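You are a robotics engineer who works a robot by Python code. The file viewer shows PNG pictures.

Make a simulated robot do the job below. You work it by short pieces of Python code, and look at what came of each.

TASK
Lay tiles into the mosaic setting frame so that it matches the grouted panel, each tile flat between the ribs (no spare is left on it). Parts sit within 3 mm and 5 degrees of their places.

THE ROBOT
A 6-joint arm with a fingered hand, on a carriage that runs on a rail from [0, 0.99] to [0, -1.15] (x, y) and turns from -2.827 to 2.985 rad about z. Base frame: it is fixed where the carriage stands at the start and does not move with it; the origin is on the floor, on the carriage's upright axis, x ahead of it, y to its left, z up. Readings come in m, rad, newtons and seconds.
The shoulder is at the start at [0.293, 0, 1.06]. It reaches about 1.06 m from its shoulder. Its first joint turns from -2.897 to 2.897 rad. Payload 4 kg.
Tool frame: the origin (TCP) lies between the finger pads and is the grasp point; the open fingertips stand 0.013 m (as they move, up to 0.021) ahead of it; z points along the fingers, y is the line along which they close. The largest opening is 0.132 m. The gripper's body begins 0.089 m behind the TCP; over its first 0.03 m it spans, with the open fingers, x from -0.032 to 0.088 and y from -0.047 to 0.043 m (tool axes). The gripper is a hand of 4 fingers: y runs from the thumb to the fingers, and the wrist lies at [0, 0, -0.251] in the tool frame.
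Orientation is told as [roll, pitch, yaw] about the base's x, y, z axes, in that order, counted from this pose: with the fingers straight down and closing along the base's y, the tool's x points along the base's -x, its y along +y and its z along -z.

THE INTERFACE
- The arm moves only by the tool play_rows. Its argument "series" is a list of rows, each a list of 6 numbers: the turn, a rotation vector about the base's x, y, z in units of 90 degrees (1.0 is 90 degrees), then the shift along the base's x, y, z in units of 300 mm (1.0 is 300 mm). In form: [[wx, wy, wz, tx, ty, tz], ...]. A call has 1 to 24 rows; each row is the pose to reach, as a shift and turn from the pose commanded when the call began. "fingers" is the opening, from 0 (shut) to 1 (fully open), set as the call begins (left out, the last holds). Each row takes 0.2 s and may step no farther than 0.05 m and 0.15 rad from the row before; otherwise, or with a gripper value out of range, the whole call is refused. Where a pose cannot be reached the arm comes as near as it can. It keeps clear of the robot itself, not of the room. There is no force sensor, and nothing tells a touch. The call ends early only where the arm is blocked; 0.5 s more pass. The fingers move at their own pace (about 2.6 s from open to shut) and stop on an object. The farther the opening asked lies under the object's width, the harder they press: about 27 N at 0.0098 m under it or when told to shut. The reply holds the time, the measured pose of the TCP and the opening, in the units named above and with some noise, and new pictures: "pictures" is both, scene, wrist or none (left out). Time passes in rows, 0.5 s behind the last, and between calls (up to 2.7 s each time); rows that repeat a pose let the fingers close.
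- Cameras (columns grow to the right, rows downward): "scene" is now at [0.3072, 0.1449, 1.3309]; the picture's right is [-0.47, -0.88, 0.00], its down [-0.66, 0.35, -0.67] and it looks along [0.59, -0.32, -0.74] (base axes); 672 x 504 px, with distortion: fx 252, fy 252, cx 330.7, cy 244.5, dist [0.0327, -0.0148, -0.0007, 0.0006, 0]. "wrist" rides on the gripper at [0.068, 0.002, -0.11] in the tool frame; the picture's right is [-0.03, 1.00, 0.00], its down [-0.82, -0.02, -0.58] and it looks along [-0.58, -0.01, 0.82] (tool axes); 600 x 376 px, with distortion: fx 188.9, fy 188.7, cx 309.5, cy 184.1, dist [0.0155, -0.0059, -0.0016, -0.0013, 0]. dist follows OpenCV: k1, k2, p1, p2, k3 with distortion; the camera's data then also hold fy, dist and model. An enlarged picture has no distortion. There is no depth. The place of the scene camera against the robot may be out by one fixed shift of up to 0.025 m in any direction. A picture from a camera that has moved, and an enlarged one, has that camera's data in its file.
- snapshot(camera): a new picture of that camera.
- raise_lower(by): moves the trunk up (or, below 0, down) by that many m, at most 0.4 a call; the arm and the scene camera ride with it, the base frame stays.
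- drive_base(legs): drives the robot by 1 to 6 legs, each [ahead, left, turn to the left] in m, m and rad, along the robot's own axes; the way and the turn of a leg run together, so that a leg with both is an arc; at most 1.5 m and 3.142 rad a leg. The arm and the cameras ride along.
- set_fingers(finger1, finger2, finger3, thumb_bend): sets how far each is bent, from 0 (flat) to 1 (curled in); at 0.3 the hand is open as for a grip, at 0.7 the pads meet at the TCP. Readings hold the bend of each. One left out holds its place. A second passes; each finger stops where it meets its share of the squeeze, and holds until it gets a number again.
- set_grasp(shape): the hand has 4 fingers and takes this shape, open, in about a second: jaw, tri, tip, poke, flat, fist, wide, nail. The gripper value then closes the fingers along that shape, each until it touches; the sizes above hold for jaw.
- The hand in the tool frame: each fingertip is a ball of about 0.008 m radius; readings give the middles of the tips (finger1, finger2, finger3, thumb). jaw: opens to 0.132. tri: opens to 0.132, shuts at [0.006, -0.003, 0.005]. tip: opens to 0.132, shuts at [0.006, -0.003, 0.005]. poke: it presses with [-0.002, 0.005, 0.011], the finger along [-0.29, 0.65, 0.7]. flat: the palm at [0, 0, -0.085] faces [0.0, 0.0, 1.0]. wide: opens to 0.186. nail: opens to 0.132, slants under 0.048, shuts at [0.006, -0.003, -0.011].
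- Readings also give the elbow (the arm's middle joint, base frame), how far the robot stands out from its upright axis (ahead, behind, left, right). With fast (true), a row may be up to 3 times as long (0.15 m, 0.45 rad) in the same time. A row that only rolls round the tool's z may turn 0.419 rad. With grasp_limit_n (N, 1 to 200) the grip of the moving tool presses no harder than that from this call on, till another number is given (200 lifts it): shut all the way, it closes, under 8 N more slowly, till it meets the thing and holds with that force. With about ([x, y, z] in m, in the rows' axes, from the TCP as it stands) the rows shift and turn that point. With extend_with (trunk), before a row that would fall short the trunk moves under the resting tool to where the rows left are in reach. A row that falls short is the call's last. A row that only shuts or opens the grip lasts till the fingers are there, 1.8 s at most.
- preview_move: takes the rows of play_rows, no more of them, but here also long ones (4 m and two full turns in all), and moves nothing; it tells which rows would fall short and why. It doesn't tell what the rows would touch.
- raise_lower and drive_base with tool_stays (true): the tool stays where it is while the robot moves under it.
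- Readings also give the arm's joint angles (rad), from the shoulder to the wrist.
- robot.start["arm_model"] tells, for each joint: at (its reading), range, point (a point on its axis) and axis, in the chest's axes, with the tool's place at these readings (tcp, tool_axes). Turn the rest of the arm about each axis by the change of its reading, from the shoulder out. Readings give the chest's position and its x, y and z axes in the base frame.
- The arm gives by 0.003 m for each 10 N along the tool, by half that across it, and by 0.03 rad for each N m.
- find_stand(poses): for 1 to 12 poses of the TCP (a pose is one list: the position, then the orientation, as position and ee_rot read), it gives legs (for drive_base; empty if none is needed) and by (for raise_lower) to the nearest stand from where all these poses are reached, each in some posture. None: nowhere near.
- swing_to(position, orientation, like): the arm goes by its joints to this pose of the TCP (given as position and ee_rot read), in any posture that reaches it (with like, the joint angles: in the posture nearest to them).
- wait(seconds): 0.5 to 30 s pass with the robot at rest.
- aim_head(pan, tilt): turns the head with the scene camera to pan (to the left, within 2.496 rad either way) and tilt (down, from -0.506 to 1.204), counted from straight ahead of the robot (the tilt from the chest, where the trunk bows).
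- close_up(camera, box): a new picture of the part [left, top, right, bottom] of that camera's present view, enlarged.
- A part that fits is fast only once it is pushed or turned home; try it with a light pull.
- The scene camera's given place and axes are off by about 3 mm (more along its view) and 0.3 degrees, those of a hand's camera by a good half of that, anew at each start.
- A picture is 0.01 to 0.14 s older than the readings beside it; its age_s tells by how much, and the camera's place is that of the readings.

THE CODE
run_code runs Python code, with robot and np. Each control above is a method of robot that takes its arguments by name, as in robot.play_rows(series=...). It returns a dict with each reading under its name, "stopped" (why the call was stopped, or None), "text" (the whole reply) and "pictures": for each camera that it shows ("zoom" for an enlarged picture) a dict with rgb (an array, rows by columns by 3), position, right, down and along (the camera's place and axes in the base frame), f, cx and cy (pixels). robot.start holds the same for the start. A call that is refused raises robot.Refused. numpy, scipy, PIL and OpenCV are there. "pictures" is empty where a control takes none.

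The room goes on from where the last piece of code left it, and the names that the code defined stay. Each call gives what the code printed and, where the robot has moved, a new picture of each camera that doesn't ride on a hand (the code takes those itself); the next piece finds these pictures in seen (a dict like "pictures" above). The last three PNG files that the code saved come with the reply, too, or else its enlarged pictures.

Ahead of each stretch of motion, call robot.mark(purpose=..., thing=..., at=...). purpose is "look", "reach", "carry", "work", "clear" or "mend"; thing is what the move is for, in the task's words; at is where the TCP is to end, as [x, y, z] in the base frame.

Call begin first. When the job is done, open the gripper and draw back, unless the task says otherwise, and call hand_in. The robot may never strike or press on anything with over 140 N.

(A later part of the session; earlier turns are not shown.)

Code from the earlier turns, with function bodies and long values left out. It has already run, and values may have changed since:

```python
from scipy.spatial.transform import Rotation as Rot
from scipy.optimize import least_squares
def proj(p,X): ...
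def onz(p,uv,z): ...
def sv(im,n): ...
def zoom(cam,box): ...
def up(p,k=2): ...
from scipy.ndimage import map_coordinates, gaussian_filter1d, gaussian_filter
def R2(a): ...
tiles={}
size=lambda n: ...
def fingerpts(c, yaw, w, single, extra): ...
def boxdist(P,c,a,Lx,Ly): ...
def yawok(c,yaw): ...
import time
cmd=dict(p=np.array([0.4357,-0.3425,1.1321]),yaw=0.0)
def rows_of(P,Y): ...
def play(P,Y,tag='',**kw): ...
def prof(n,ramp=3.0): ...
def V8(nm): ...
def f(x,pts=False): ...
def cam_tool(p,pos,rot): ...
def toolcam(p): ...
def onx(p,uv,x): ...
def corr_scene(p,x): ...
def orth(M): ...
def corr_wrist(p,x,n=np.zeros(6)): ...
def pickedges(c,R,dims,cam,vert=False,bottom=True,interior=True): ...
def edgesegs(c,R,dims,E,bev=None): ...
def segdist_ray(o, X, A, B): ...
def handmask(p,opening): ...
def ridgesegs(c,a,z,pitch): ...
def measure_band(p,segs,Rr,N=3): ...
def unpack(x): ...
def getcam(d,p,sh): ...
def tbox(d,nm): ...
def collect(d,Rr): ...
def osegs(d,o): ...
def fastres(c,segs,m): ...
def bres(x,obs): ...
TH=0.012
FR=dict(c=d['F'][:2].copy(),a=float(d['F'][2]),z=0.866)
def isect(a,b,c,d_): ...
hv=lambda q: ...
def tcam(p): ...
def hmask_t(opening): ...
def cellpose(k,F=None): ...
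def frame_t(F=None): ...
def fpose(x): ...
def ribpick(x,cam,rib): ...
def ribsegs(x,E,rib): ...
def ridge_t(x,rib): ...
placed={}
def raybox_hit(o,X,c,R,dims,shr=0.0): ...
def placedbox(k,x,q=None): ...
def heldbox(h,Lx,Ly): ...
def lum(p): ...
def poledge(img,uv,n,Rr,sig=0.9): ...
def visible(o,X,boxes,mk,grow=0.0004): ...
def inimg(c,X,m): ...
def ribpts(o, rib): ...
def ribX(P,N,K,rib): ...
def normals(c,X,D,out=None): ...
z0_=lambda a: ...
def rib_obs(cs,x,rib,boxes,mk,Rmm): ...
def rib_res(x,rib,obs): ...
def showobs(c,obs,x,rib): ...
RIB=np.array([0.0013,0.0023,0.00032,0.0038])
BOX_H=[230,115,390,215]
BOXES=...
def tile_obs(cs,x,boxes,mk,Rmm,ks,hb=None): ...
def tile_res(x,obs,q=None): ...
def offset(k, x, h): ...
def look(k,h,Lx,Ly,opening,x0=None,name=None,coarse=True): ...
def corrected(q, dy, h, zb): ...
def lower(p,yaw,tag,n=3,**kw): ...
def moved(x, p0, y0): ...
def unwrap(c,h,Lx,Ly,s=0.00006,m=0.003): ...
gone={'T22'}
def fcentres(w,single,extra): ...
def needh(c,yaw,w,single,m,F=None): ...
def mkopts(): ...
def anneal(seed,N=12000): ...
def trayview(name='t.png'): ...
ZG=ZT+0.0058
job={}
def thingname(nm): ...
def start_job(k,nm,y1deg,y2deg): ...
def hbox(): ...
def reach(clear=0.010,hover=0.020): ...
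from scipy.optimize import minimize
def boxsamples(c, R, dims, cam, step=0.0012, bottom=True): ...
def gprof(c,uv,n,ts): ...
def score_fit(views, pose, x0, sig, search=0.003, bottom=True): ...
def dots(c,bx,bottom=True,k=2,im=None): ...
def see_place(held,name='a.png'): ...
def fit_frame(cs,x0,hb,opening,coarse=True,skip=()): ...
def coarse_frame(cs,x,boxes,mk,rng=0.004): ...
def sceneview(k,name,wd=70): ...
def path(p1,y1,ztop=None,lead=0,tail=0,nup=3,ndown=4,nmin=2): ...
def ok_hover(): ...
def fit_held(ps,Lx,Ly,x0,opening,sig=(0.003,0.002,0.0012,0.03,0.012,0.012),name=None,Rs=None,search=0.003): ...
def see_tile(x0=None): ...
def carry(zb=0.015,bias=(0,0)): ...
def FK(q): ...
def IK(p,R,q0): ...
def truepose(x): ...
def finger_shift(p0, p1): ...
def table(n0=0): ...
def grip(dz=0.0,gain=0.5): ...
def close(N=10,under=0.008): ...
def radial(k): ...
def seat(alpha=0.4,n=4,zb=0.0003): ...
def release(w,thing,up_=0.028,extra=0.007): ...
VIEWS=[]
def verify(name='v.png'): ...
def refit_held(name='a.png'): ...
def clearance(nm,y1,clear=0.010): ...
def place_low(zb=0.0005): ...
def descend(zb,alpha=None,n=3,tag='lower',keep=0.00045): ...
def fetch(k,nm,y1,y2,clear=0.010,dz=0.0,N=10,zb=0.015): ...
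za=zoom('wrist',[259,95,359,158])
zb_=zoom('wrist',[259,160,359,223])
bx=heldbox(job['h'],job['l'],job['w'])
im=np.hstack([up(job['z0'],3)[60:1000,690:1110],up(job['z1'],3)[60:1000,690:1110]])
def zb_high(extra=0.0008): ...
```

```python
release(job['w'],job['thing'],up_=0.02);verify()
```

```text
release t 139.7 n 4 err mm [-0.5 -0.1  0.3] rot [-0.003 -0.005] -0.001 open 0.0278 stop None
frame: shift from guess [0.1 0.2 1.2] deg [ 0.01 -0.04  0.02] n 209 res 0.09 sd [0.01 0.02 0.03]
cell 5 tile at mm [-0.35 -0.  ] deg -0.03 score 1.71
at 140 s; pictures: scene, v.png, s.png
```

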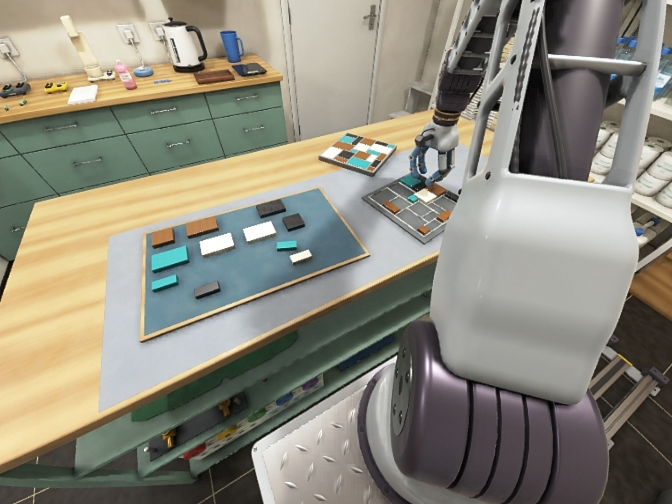

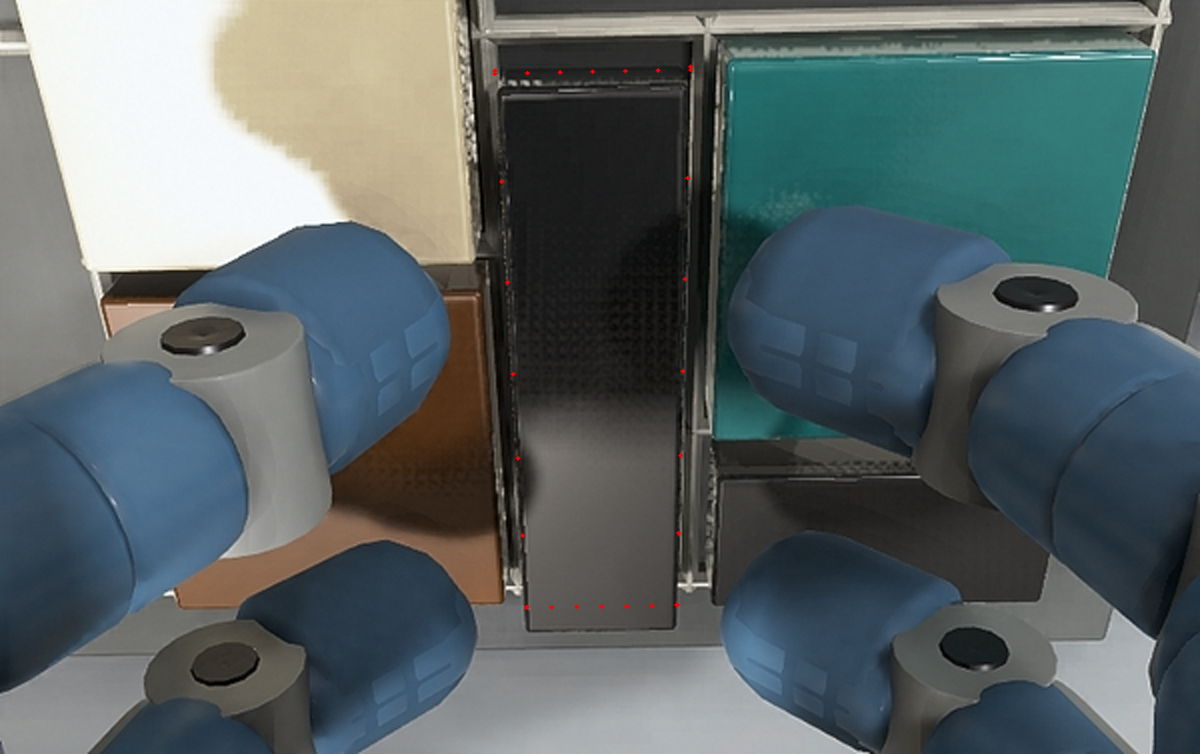

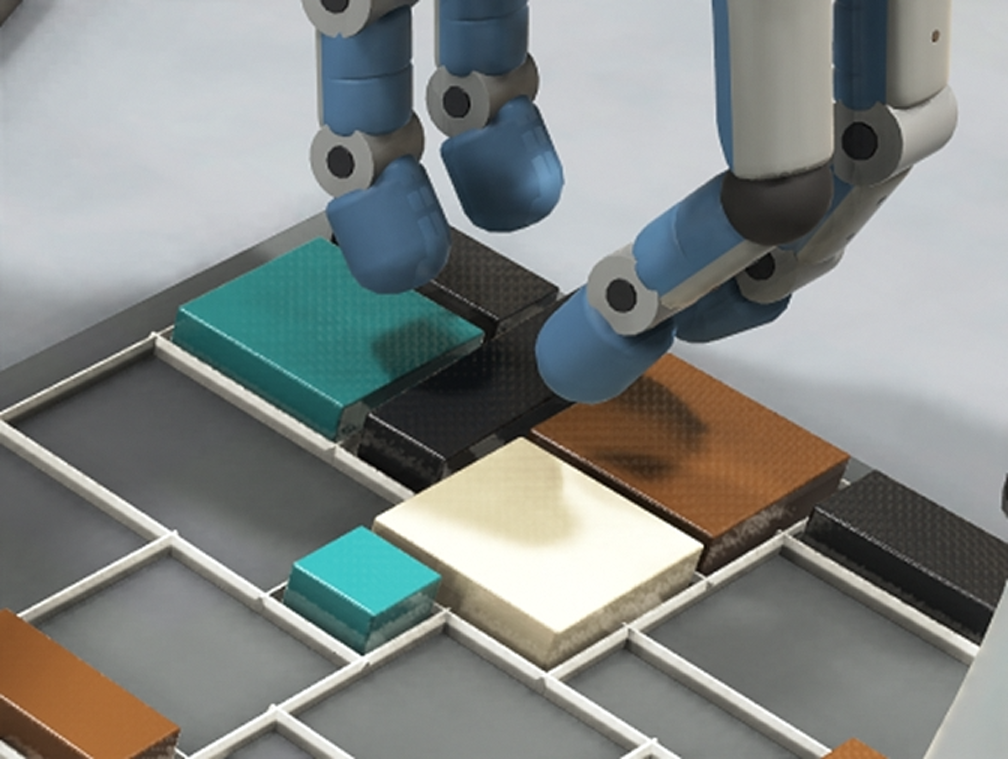

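```python
x=job['x'];hz=tcam(zoom('wrist',[215,70,405,190]));mk=hmask_t(0.028)
def pose5(v):
    c,R,dm=placedbox(5,x,np.array([v[0],v[1],v[2]]));c0,RF=fpose(x);return c+RF[:,2]*v[3],R@Rot.from_euler('x',v[4]).as_matrix(),dm
v,s=score_fit([(hz,lambda X:mk(X,None))],pose5,[-0.0003,-0.002,0,0.0019,-0.053],(0.001,0.002,0.01,0.0005,0.01),0.0015,bottom=False);print(v*[1000,1000,57.3,1000,57.3],s)
sv(dots(hz,pose5(v),False),'a.png')
# where the fingers' sides are in the camera-derived hand axes
c=tcam(zoom('wrist',[230,100,390,200]))
for nm,uv,z_ in(('spare pair, near side',(515,578),-0.002),('near pair, near side',(390,206),-0.005),('near pair, near side R',(830,190),-0.005),('near apex',(497,330),-0.005)):
    print(nm,(onz(c,hv(uv),z_)*1000).round(1))
print(cmd,job['x'])
```

```text
[-0.47046496 -2.23415041 -0.1857698   1.728248   -2.94329601] 2.0298078395221966
spare pair, near side [ 4.9 -7.3 -2. ]
near pair, near side [-29.7 -15.7  -5. ]
near pair, near side R [-30.1  20.2  -5. ]
near apex [-18.7  -7.6  -5. ]
{'p': array([ 0.745643  , -0.41799036,  0.91240103]), 'yaw': -1.406298309439469} [-0.06345477 -0.03540641 -0.04488783  1.56616466  0.0015466   0.00220004]
at 140 s; pictures: a.png
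```

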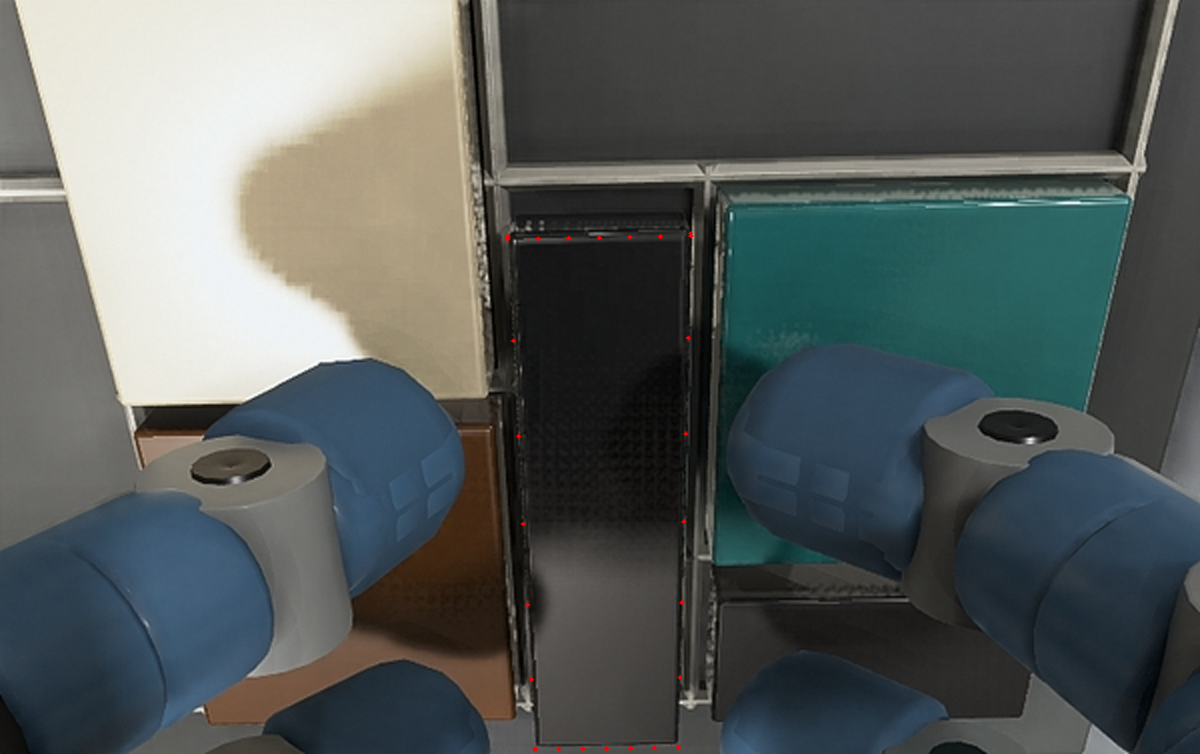

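```python
c,a,_,_=cellpose(5);RFm=R2(a)
ps=np.r_[c+RFm@[-0.0009,-0.0700],0.8838];pe=np.r_[c+RFm@[-0.0009,-0.0635],0.8838]
s=np.r_[prof(4),1,1];u=np.array([0,0.03,0.15,0.45,0.82,1.0])
P=cmd['p']+s[:,None]*(ps-cmd['p']);P[:,2]=cmd['p'][2]+u*(ps[2]-cmd['p'][2])
P=np.vstack([P]+[ps+f_*(pe-ps) for f_ in(0.3,0.6,0.85,1.0)])
robot.mark(purpose='mend',thing='black 1x3 tile',at=[float(v) for v in pe])
r=play(P,[cmd['yaw']]*len(P),'nudge',fingers=0.02)
cs=[tcam(zoom('wrist',b_)) for b_ in BOXES];placed[5]=np.zeros(3)
x,ro,to=fit_frame(cs,moved(job['x'],*job['pose']),[],0.003,True);job.update(x=x,pose=(cmd['p'].copy(),cmd['yaw']))
hz=tcam(zoom('wrist',[200,10,420,170]));sv(dots(hz,placedbox(5,x),False),'a.png');sceneview(5,'s.png')
```

```text
nudge t 141.8 n 10 err mm [ 0.5 -0.2 -0.6] rot [-0.003 -0.005] -0.001 open 0.0019 stop None
frame: shift from guess [-0.2  2.7  0.1] deg [ 0.25 -0.02 -0.  ] n 65 res 0.5 sd [0.03 0.08 0.22]
at 142 s; pictures: scene, a.png, s.png
```

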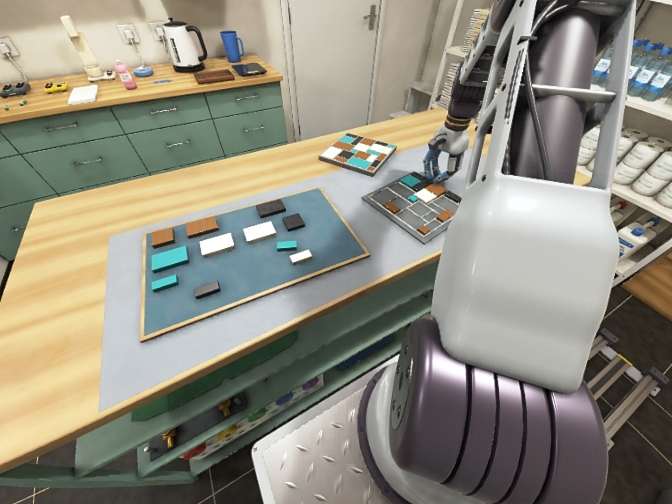

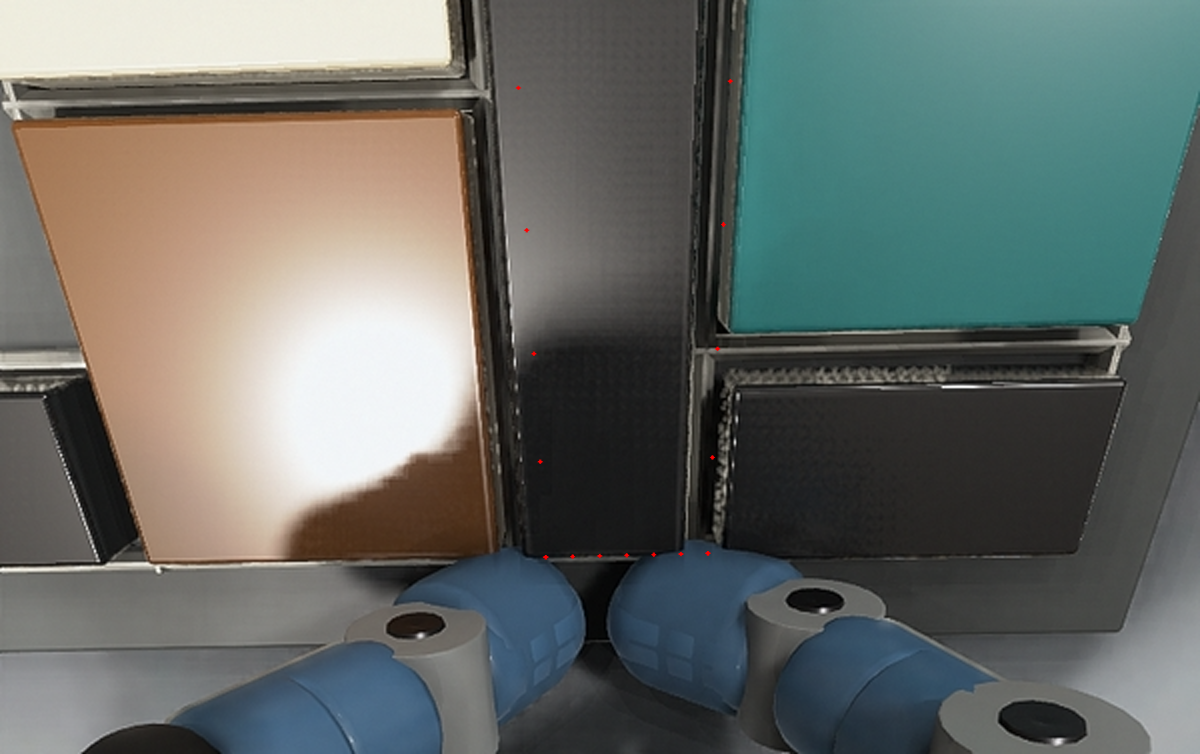

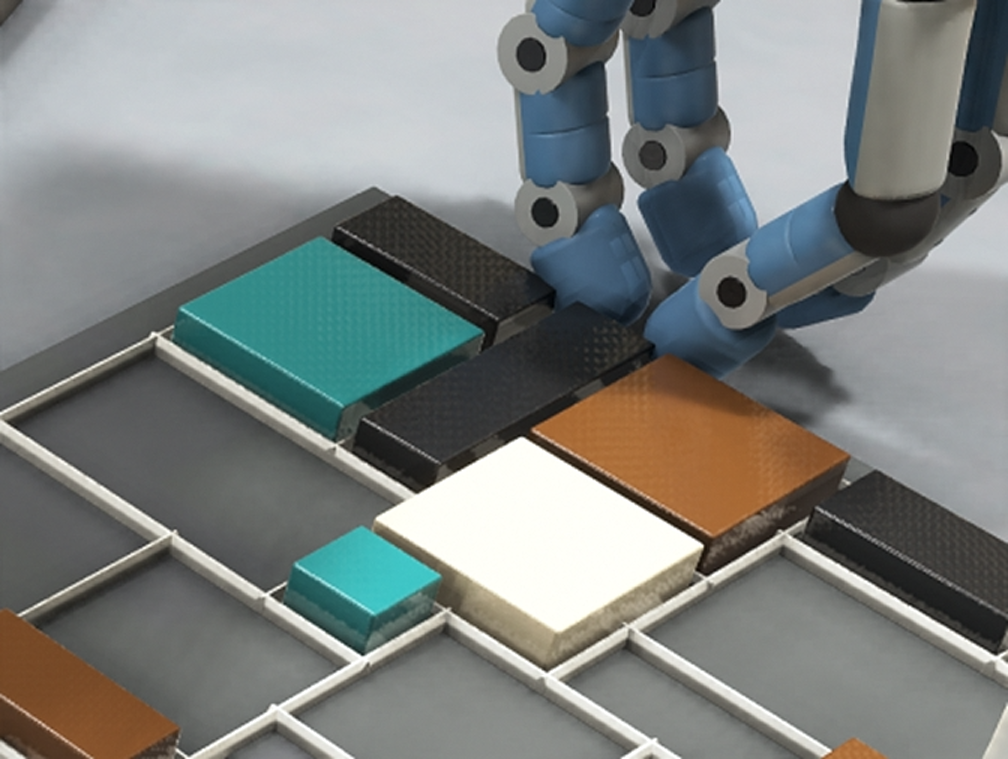

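```python
placed[5]=np.array([-0.0004,0.0,0.0]);job['x']=frame_t()
def start_job(k,nm,y1deg,y2deg,single=None):
    t=tiles[nm];j=round((np.radians(y1deg)-t['a'])/(np.pi/2));y1=t['a']+j*np.pi/2
    nw,nl=(t['ny'],t['nx']) if j%2==0 else (t['nx'],t['ny']);single=(nl==1) if single is None else single
    y2=FR['a']+round((np.radians(y2deg)-FR['a'])/(np.pi/2))*np.pi/2
    job.clear();job.update(k=k,nm=nm,y1=y1,y2=y2,w=size(nw),l=size(nl),single=single,thing=thingname(nm),g=np.array([-0.001-(0.018 if single else 0),0.0007]))
def clearance(nm,y1,single,clear=0.010):
    start_job(0,nm,y1,-81,single);t=tiles[nm];P=fingerpts(t['c'][:2],job['y1'],job['w'],single,clear/2+0.003)
    print(nm,y1,job['w'],yawok(t['c'],job['y1']),{m:float(round(boxdist(P,s['c'][:2],s['a'],size(s['nx']),size(s['ny']))*1000,1)) for m,s in tiles.items() if m!=nm and m not in gone and boxdist(P,s['c'][:2],s['a'],size(s['nx']),size(s['ny']))<0.012})
for nm,ys in(('T12b',(-22,-112,-202)),('T12a',(-93,)),('W12',(-3,-93,-183)),('W23b',(-3,-183)),('W23a',(-3,-183)),('Br23',(-3,-183)),('Br22a',(-3,-93,-183))):
    for y in ys: clearance(nm,y,True)
# refine the laid tiles' places from all views taken after setting them down
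t0=time.time()
for k in placed:
    vs=[]
    for cs_,x_,op,pl in VIEWS:
        if k not in pl or (k==5): continue
        mk=hmask_t(op);c0,R=fpose(x_);oth=[placedbox(m,x_) for m in pl if m!=k]
        for c in cs_:
            uv,ii=inimg(c,placedbox(k,x_)[0][None],-60)
            if not ii[0]: continue
            cf=dict(c,position=R.T@(c['position']-c0),right=R.T@c['right'],down=R.T@c['down'],along=R.T@c['along'])
            vs.append((cf,lambda X,c=c,R=R,c0=c0,oth=oth,mk=mk:visible(c['position'],X@R.T+c0,oth,mk)))
    if not vs: continue
    try:
        q,s=score_fit(vs,lambda v:placedbox(k,np.zeros(6),v),np.zeros(3),(0.0004,0.0004,0.005),0.0008,bottom=False)
        print(k,len(vs),(placed[k]*[1e3,1e3,57.3]).round(2),(q*[1e3,1e3,57.3]).round(2),round(s,2));placed[k]=q
    except Exception as e: print(k,e)
print(time.time()-t0)
```

```text
T12b -22 0.046 True {'W23b': -7.6, 'K22': 7.7}
T12b -112 0.021 True {'W12': -9.2}
T12b -202 0.046 True {'W12': -10.0}
T12a -93 0.021 True {'T23': 8.0}
W12 -3 0.046 True {'T12b': -10.1}
W12 -93 0.021 True {'T12b': -3.4}
W12 -183 0.046 True {}
W23b -3 0.07100000000000001 True {'K23': 9.8, 'W23a': 6.3, 'K22': 6.1}
W23b -183 0.07100000000000001 True {'W23a': 6.3, 'K22': 6.1, 'T12b': 8.6}
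W23a -3 0.07100000000000001 True {'Br23': 9.2, 'T23': 5.7, 'W23b': 6.3}
W23a -183 0.07100000000000001 True {'T23': 5.7, 'W23b': 6.3}
Br23 -3 0.07100000000000001 True {'Br22a': 6.0}
Br23 -183 0.07100000000000001 True {'Br22a': 6.0, 'T23': 8.9, 'W23a': 9.2}
Br22a -3 0.046 True {'Br23': 6.0}
Br22a -93 0.046 True {'Br23': 7.0, 'T23': 8.2}
Br22a -183 0.046 True {'Br23': 6.0, 'T23': 9.2}
3 7 [-0.5   0.5   0.23] [-0.37  0.73  0.09] 2.14
20 6 [0.59 0.79 0.44] [0.84 0.69 0.12] 1.95
16 5 [-0.53  0.14 -0.2 ] [-0.56  0.57  0.02] 2.26
10 6 [0.6  0.3  0.11] [0.8  0.97 0.05] 1.96
17 4 [-0.15 -0.02 -0.14] [-0.  0.  0.] 2.22
4 5 [ 0.5  -0.6  -0.23] [-0.28 -0.23 -0.21] 2.1
6 5 [-0.44  0.29 -0.06] [-0.77  0.4   0.48] 1.96
18 2 [0.36 0.39 0.02] [0.41 0.29 0.03] 1.91
8 5 [ 0.16 -0.5   0.03] [ 0.   -0.81 -0.03] 1.85
9 4 [ 0.1  -0.61  0.02] [ 0.1  -0.5   0.04] 2.26
1.8058192729949951
at 142 s; pictures: none, as the robot has not moved
```

```python
for k in placed: placed[k][:2]=np.clip(placed[k][:2],-0.0007,0.0007);placed[k][2]*=0.5
def model_pts(x,o,hb,mk):
    # edge points in frame axes: position, direction, outward normal (0 for tile edges), weight
    c0,R=fpose(x);of=R.T@(o-c0);bxs={k:placedbox(k,x) for k in placed}
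    P,N,K,D=ribpts(of,RIB);X=ribX(P,N,K,RIB);ok=visible(o,X@R.T+c0,list(bxs.values())+list(hb),mk,0.0005)
    out=[(X[ok],z0_(D[ok]),z0_(N[ok]),np.full(ok.sum(),1.0))]
    for k in placed:
        bc,bR,dm=placedbox(k,np.zeros(6));L,D,W=boxsamples(bc,bR,dm,of,step=0.004,bottom=False);X=L@bR.T+bc
        ok=visible(o,X@R.T+c0,[b for m,b in bxs.items() if m!=k]+list(hb),mk,0.0005);out.append((X[ok],(D@bR.T)[ok],0*D[ok],0.5*W[ok]))
    return [np.concatenate(q) for q in zip(*out)]
def fit_frame(cs,x0,hb,opening,coarse=True,skip=(),verbose=True):
    mk=hmask_t(opening);x0=np.array(x0,float);x=x0.copy();o=cs[0]['position'];ts=np.arange(-48,48.01,0.5);sig=np.array([.002,.002,.002,.005,.002,.002])
    for it in range(2):
        X,D,N,W=model_pts(x,o,hb,mk);c0,R=fpose(x);Xt=X@R.T+c0;Gs=[];Js=[];Ws=[];As=[];used=np.zeros(len(X),bool)
        for c in cs:
            uv,ii=inimg(c,Xt,12);ii&=~used
            if ii.sum()==0: continue
            used|=ii;isr=np.abs(N[ii]).sum(1)>0;n=normals(c,Xt[ii],D[ii]@R.T);n[isr]=normals(c,Xt[ii][isr],D[ii][isr]@R.T,N[ii][isr]@R.T) if isr.any() else n[isr]
            G=gprof(c,uv[ii],n,ts)
            if isr.any():
                Pp=uv[ii][isr][:,None]+ts[None,:,None]*n[isr][:,None];pr=np.sqrt(map_coordinates(lum(c),[Pp[...,1],Pp[...,0]],order=1,mode='nearest')+6)*22*1.73
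                G[isr]=np.log1p(np.clip(-gaussian_filter1d(pr,1.6,axis=1,order=1,mode='nearest')*2,0,None)/3)
            J=np.zeros((ii.sum(),6))
            for i in range(6):
                xx=x.copy();xx[i]+=1e-4;c2,R2_=fpose(xx);J[:,i]=((proj(c,X[ii]@R2_.T+c2)-uv[ii])*n).sum(1)/1e-4
            Gs.append(G);Js.append(J);Ws.append(W[ii])
        G=np.vstack(Gs);J=np.vstack(Js);Wt=np.concatenate(Ws);ii=np.arange(len(G))
        def sc(dx,G):
            t=np.clip((J@dx+48)*2,0,len(ts)-1.001);k=t.astype(int);f_=t-k
            return (Wt*(G[ii,k]*(1-f_)+G[ii,k+1]*f_)).sum()-2*(((x+dx-x0)/sig)**2).sum()
        Gb=gaussian_filter1d(G,3.0,axis=1);st=[np.zeros(6)]
        if it==0:
            g=np.arange(-0.0036,0.00361,0.0003);cand=[]
            for dz in np.arange(-0.0045,0.00451,0.0005):
                for da in(-0.005,0,0.005):
                    dx=np.zeros(6);dx[2]=dz;dx[3]=da;dx[:2]=da*np.array([-x[1],x[0]]);base=dx.copy()
                    for a in(0,1,0):
                        vals=[]
                        for v in g: dx[a]=base[a]+v;vals.append(sc(dx,Gb))
                        dx[a]=base[a]+g[int(np.argmax(vals))]
                    cand.append((max(vals),dx.copy()))
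            cand.sort(key=lambda c:-c[0]);st=[c[1] for c in cand[:3]]
        # whiten the parameters for the simplex
        Hh=J.T@(J*Wt[:,None])/Wt.sum()+np.diag(1/sig**2)*0.05;T=np.linalg.inv(np.linalg.cholesky(Hh).T);best=None
        for d0 in st:
            u=np.linalg.solve(T,d0)
            for GG in(Gb,G): u=minimize(lambda u:-sc(T@u,GG),u,method='Nelder-Mead',options=dict(initial_simplex=np.vstack([u,u+0.7*np.eye(6)]),xatol=0.01,fatol=0.01)).x
            s_=sc(T@u,G)
            if best is None or s_>best[0]: best=(s_,T@u)
        x=x+best[1]
    xs=x.copy();bxs=[placedbox(k,x) for k in placed]+list(hb)
    for Rmm in(0.6,0.5):
        ro=rib_obs(cs,x,RIB,bxs,mk,Rmm)
        sol=least_squares(lambda v:np.r_[rib_res(v,RIB,ro),(v-xs)/[.0001,.0001,.0002,.001,.001,.001]],x,loss='soft_l1',f_scale=0.4,x_scale=1e-3);x=sol.x
    nr=len(sol.fun)-6
    if verbose: print('frame: shift from guess',((x-x0)[:3]*1000).round(1),'deg',np.degrees((x-x0)[3:]).round(2),'score',round(best[0]/Wt.sum(),2),'ribs',nr,'res',np.median(abs(sol.fun[:nr])).round(2),'ribs-all',((x-xs)[:3]*1000).round(2))
    return x,ro,[]
t0=time.time();x,ro,to=fit_frame(cs,frame_t(),[],0.003);print(time.time()-t0);job.update(x=x,pose=(cmd['p'].copy(),cmd['yaw']))
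im=up(hz)
for k in(3,4,5,9,10): dots(hz,placedbox(k,x),False,im=im)
sv(im,'a.png')
keep=dict(placed)
for cs_,x_,op,pl in VIEWS[:4]:
    placed.clear();placed.update({k:keep[k] for k in pl});x2,_,_=fit_frame(cs_,x_+[0.0015,-0.002,0.002,0.003,0,0],[],op,verbose=False);print(((x2-x_)*1000).round(2))
placed.clear();placed.update(keep)
```

```text
frame: shift from guess [0.  1.1 1.4] deg [0.09 0.02 0.07] score 1.99 ribs 51 res 0.25 ribs-all [-0.24 -0.08  0.07]
0.4943826198577881
[-0.01 -0.    0.    0.08 -0.18  0.14]
[ 0.02  0.   -0.01  0.09  0.17 -0.03]
[ 0.   -0.   -0.   -0.01  0.01  0.03]
[ 0.    0.    0.   -0.03 -0.06 -0.01]
at 142 s; pictures: a.png
```

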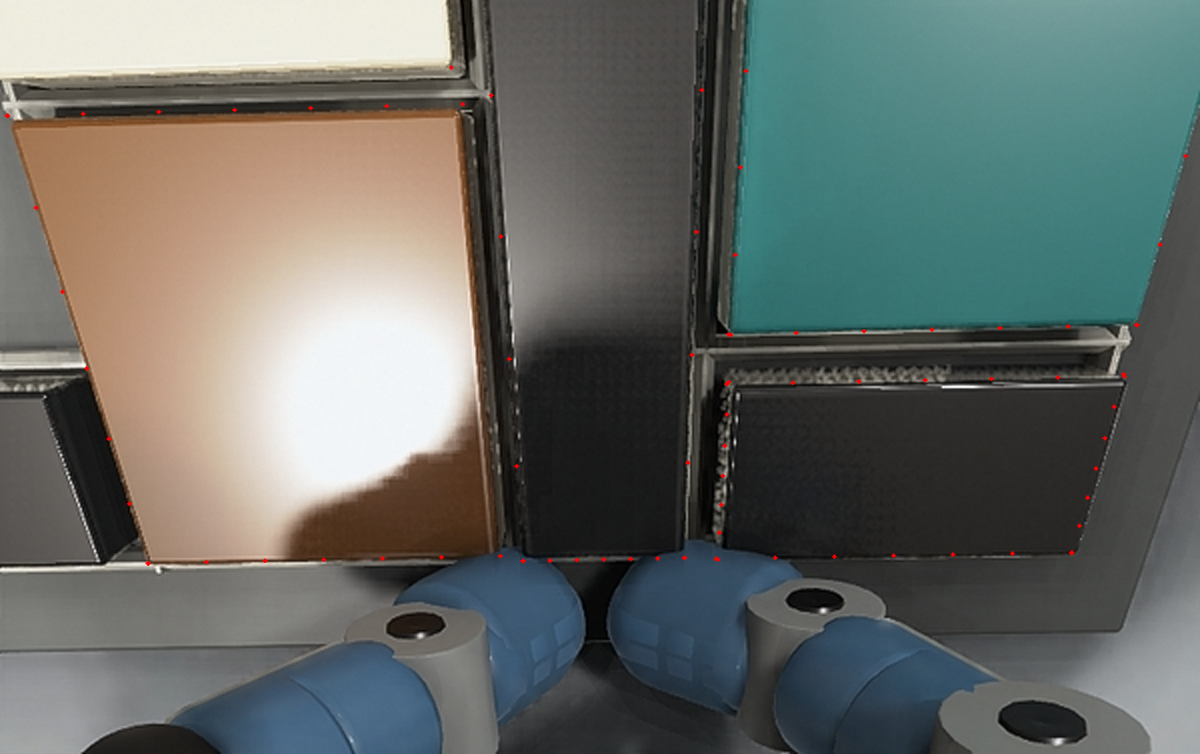

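```python
placed[5]=np.array([-0.0005,0.0005,0.0])
def hbox():
    if max(job['w'],job['l'])>0.06: return [210,100,410,225] if not job['single'] else [210,85,410,210]
    return ([230,95,390,195] if job['single'] else BOX_H)
def reach(clear=0.010,hover=0.020,pre=None):
    t=tiles[job['nm']];tgt=np.r_[t['c'][:2]-R2(job['y1'])@job['g'],ZG+hover];p0=cmd['p'].copy()
    if pre is not None: cmd['p']=np.array(pre[-1])
    try: P,Y=path(tgt,job['y1'],ztop=0.928,lead=0,tail=0)
    finally: cmd['p']=p0
    if pre is not None: P=np.vstack([pre,P]);Y=np.r_[[cmd['yaw']]*len(pre),Y]
    pv=robot.preview_move(series=rows_of(P,Y))
    if not pv['text'].startswith('every row'): print(pv['text']);raise RuntimeError('preview')
    robot.mark(purpose='reach',thing=job['thing'],at=[float(v) for v in np.r_[tgt[:2],ZG]])
    job['open']=job['w']+clear
    r=play(P,Y,'reach',fingers=job['open']/0.132);see_tile();return r
out=np.r_[R2(FR['a'])@[0,-1],0]
start_job(14,'T12a',-93,-171,True);r=reach(pre=[cmd['p']+out*0.004+[0,0,0.005],cmd['p']+out*0.005+[0,0,0.020]])
if ok_hover():
    grip(0.0);print(job['hpre'])
    if abs(job['hpre'][0]+0.019)<0.0016: close(14)
```

```text
reach t 146.9 n 22 err mm [1.3 2.  0.9] rot [-0.001  0.001] -0.003 open 0.0296 stop None
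held mm [-17.72   1.75 -25.65] deg [-0.38 -0.    0.  ] score 2.33
down t 147.8 n 3 err mm [ 1.8 -0.9  0.3] rot [-0.001  0.001] 0.0 open 0.0296 stop None
held mm [-19.79   0.26  -6.16] deg [0.13 0.   0.02] score 2.26
[-0.01978575  0.00026238 -0.00615738  0.00219843  0.00003245  0.00028456]
close t 149.1 n 1 err mm [ 1.8 -0.8  0.4] rot [-0.001  0.001] 0.0 open 0.0142 stop None
[[0.0177, 0.0175, 0.0047], [-0.0183, 0.0063, 0.001], [-0.0176, -0.0057, 0.0012], [0.0185, -0.0144, 0.005]]
held mm [-20.64   1.54  -5.27] deg [ 0.34  0.08 -1.77] score 2.45
at 149 s; pictures: scene, h.png, b.png
```

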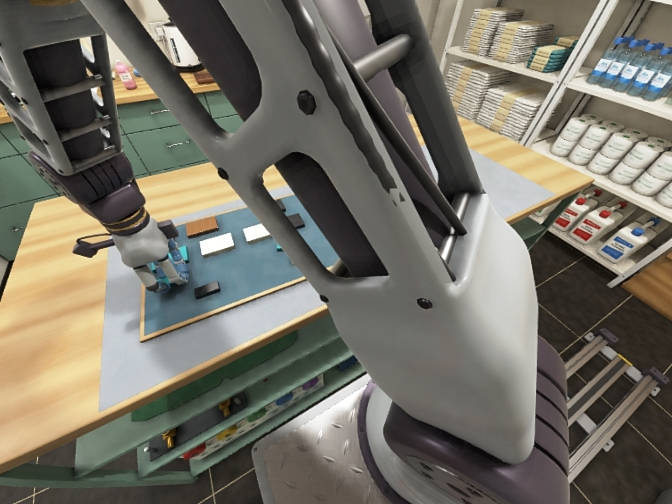

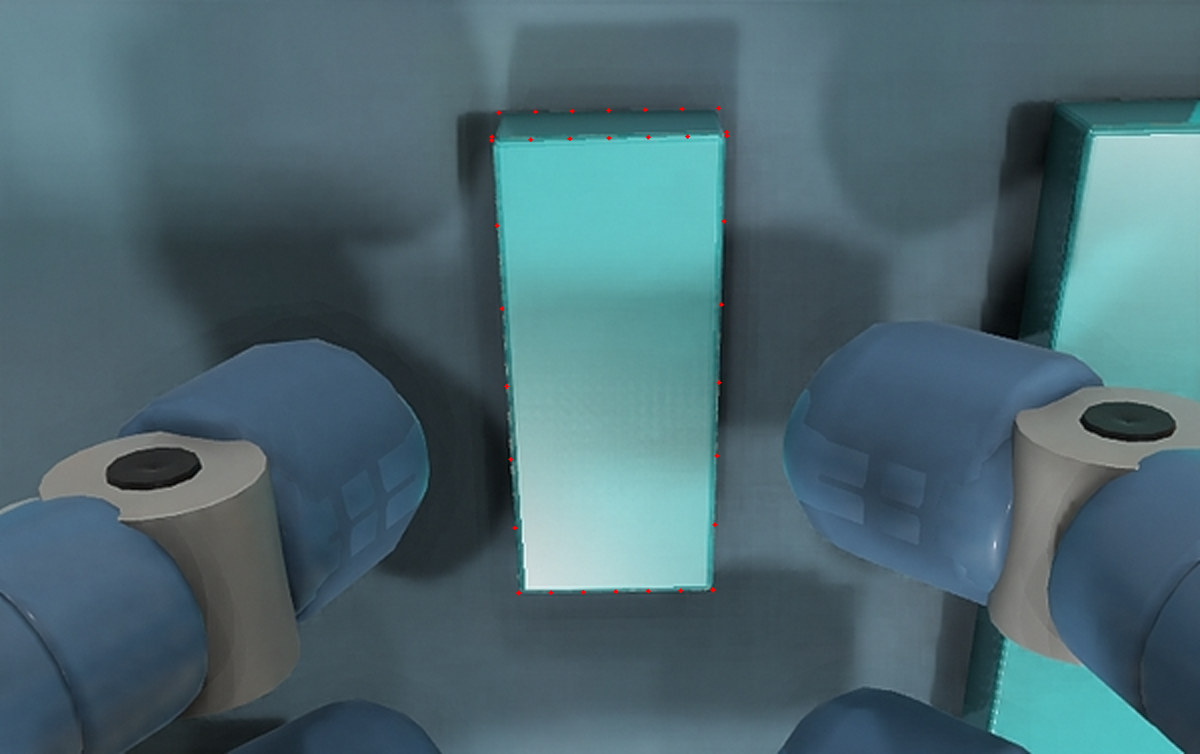

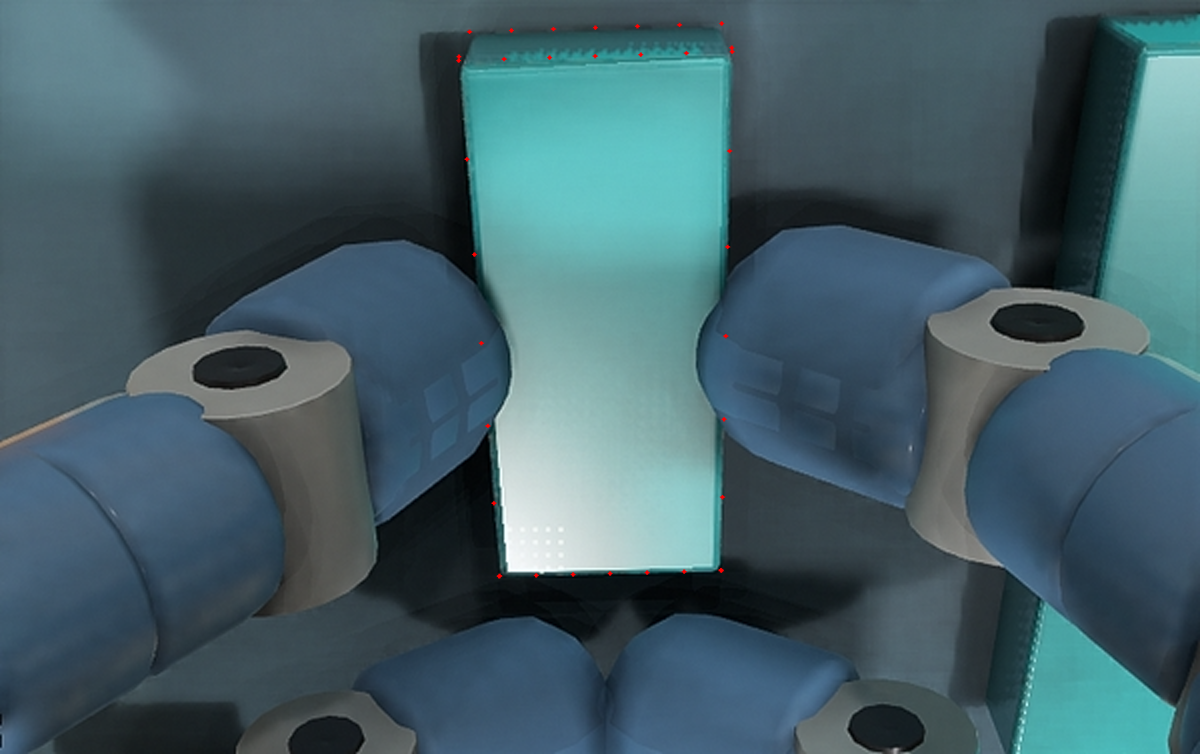

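```python
def fit_after_close(p,name='b.png'):
    return fit_held([p],job['l'],job['w'],job['hpre']+[0,0,0.0008,0,0,0],job['op'],sig=(0.00015,0.002,0.0004,0.02,0.005,0.004),name=name,search=0.0024)
def close(N=10,under=0.008):
    r=play([cmd['p']],[cmd['yaw']],'close',fingers=(job['w']-under)/0.132,grasp_limit_n=N);print(r['fingertips'])
    job['op']=job['w']-0.0035;job['opr']=r['opening'];job['z1']=zoom('wrist',hbox());job['fy']=0
    job['h']=fit_after_close(job['z1']);return r
job['h']=fit_after_close(job['z1'])
carry(0.016,bias=0.0002*radial(14));refit_held();job['off']=offset(job['k'],job['x'],job['h'])
```

```text
held mm [-19.86   1.53  -5.58] deg [0.27 0.01 0.05] score 2.42
carry t 153.8 n 21 err mm [ 1.5 -0.9  0.1] rot [0.004 0.003] 0.001 open 0.0145 stop None
frame: shift from guess [1.2 0.5 0.9] deg [ 0.08 -0.17 -0.03] score 2.42 ribs 143 res 0.16 ribs-all [-0.03  0.    0.07]
offset in frame axes mm [ 1.26  0.47 15.08] yaw -0.08 tilt [-0.08  0.17]
pads [0.   0.31]
slip mm [-0.05 -0.72] side 0.15 pitch -0.09 score 2.0
offset in frame axes mm [ 1.28  0.31 14.36] yaw -0.08 tilt [0.06 0.17]
at 154 s; pictures: scene, b.png, a.png
```

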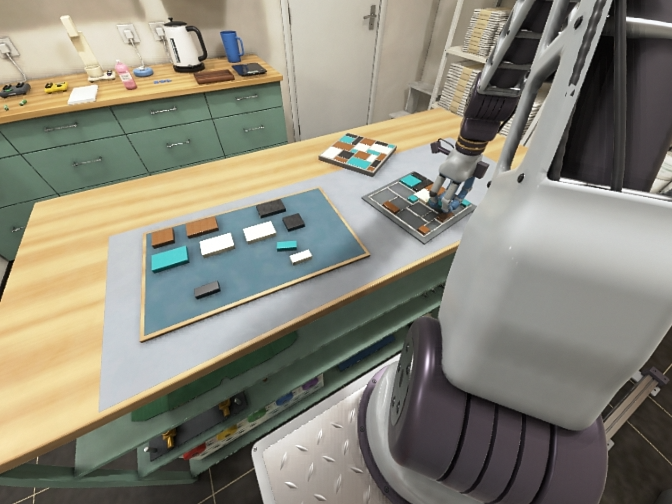

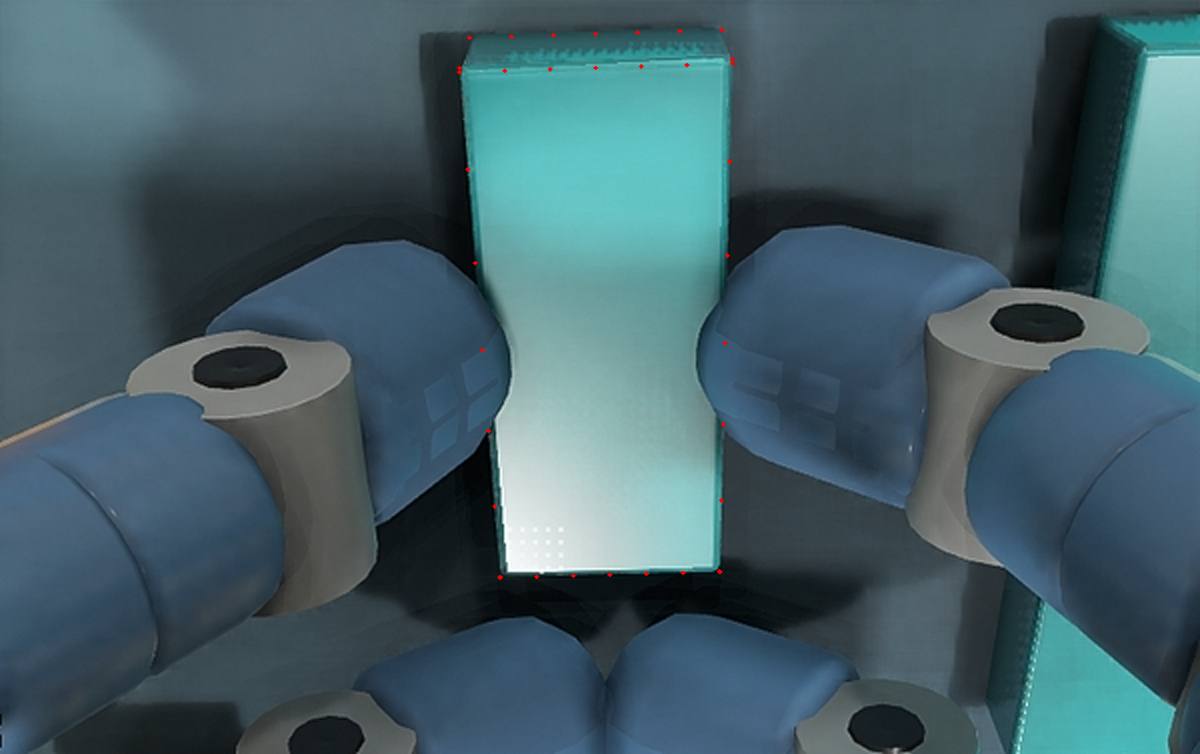

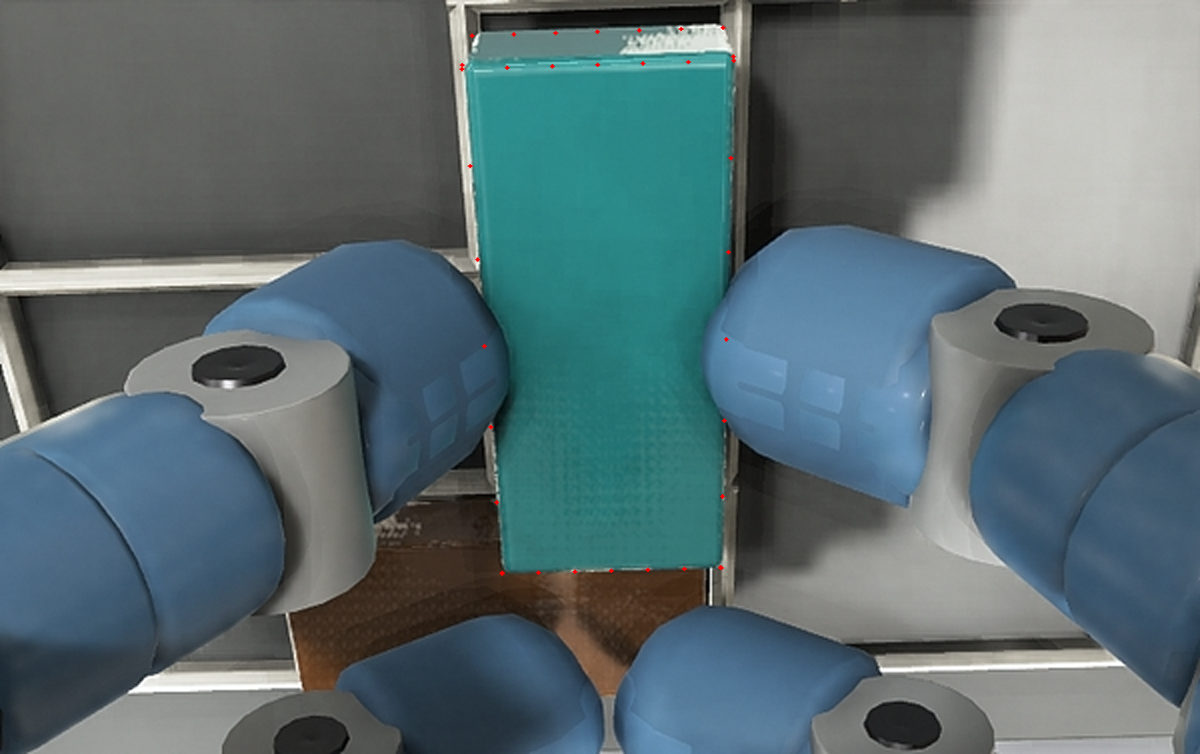

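```python
job['h'][0]-=0.00015;job['off']=offset(job['k'],job['x'],job['h'])
print(zb_high(0.0003));descend(zb_high(0.0003),n=3);see_place(False)
```

```text
offset in frame axes mm [ 1.43  0.31 14.36] yaw -0.08 tilt [0.06 0.17]
0.007006160856576911
step mm [-0.45 -0.05 -7.73] 0.0
lower t 154.9 n 3 err mm [0.3 0.1 1. ] rot [0.004 0.003] 0.001 open 0.0136 stop None
frame: shift from guess [-1.5  0.4 -0.8] deg [ 0.02 -0.03 -0.05] score 2.39 ribs 145 res 0.15 ribs-all [-0.03 -0.02  0.08]
offset in frame axes mm [-0.52  0.78  7.36] yaw -0.1 tilt [0.01 0.21]
at 155 s; pictures: scene, a.png
```

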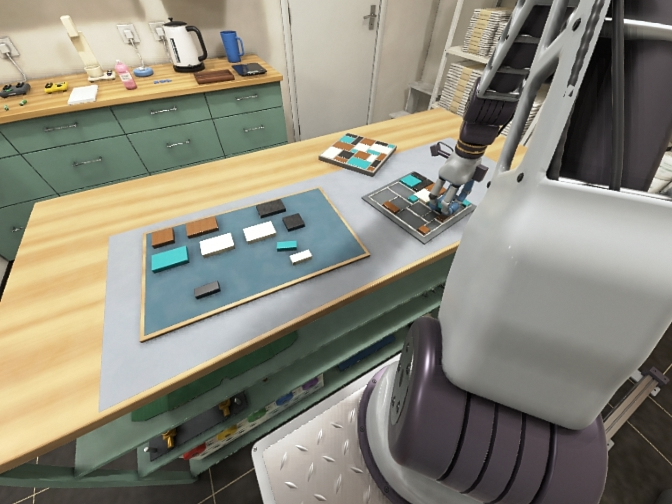

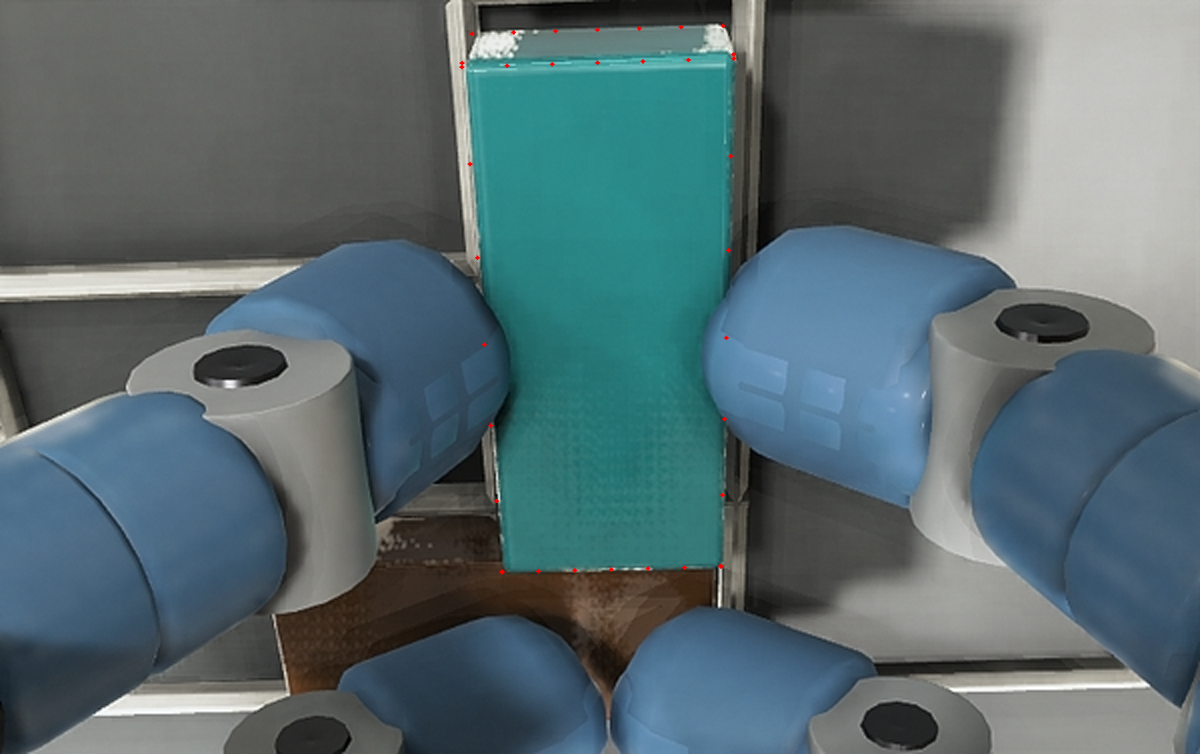

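```python
release(job['w'],job['thing'],up_=0.02);verify()
```

```text
release t 157.1 n 4 err mm [-0.2  0.6  2.4] rot [0.004 0.003] 0.001 open 0.0274 stop None
frame: shift from guess [-0.1  0.6 -0. ] deg [-0.02 -0.03 -0.02] score 2.36 ribs 168 res 0.16 ribs-all [-0.02 -0.05 -0.  ]
cell 14 tile at mm [-0.15 -0.09] deg -0.07 score 2.15
at 157 s; pictures: scene, v.png, s.png
```

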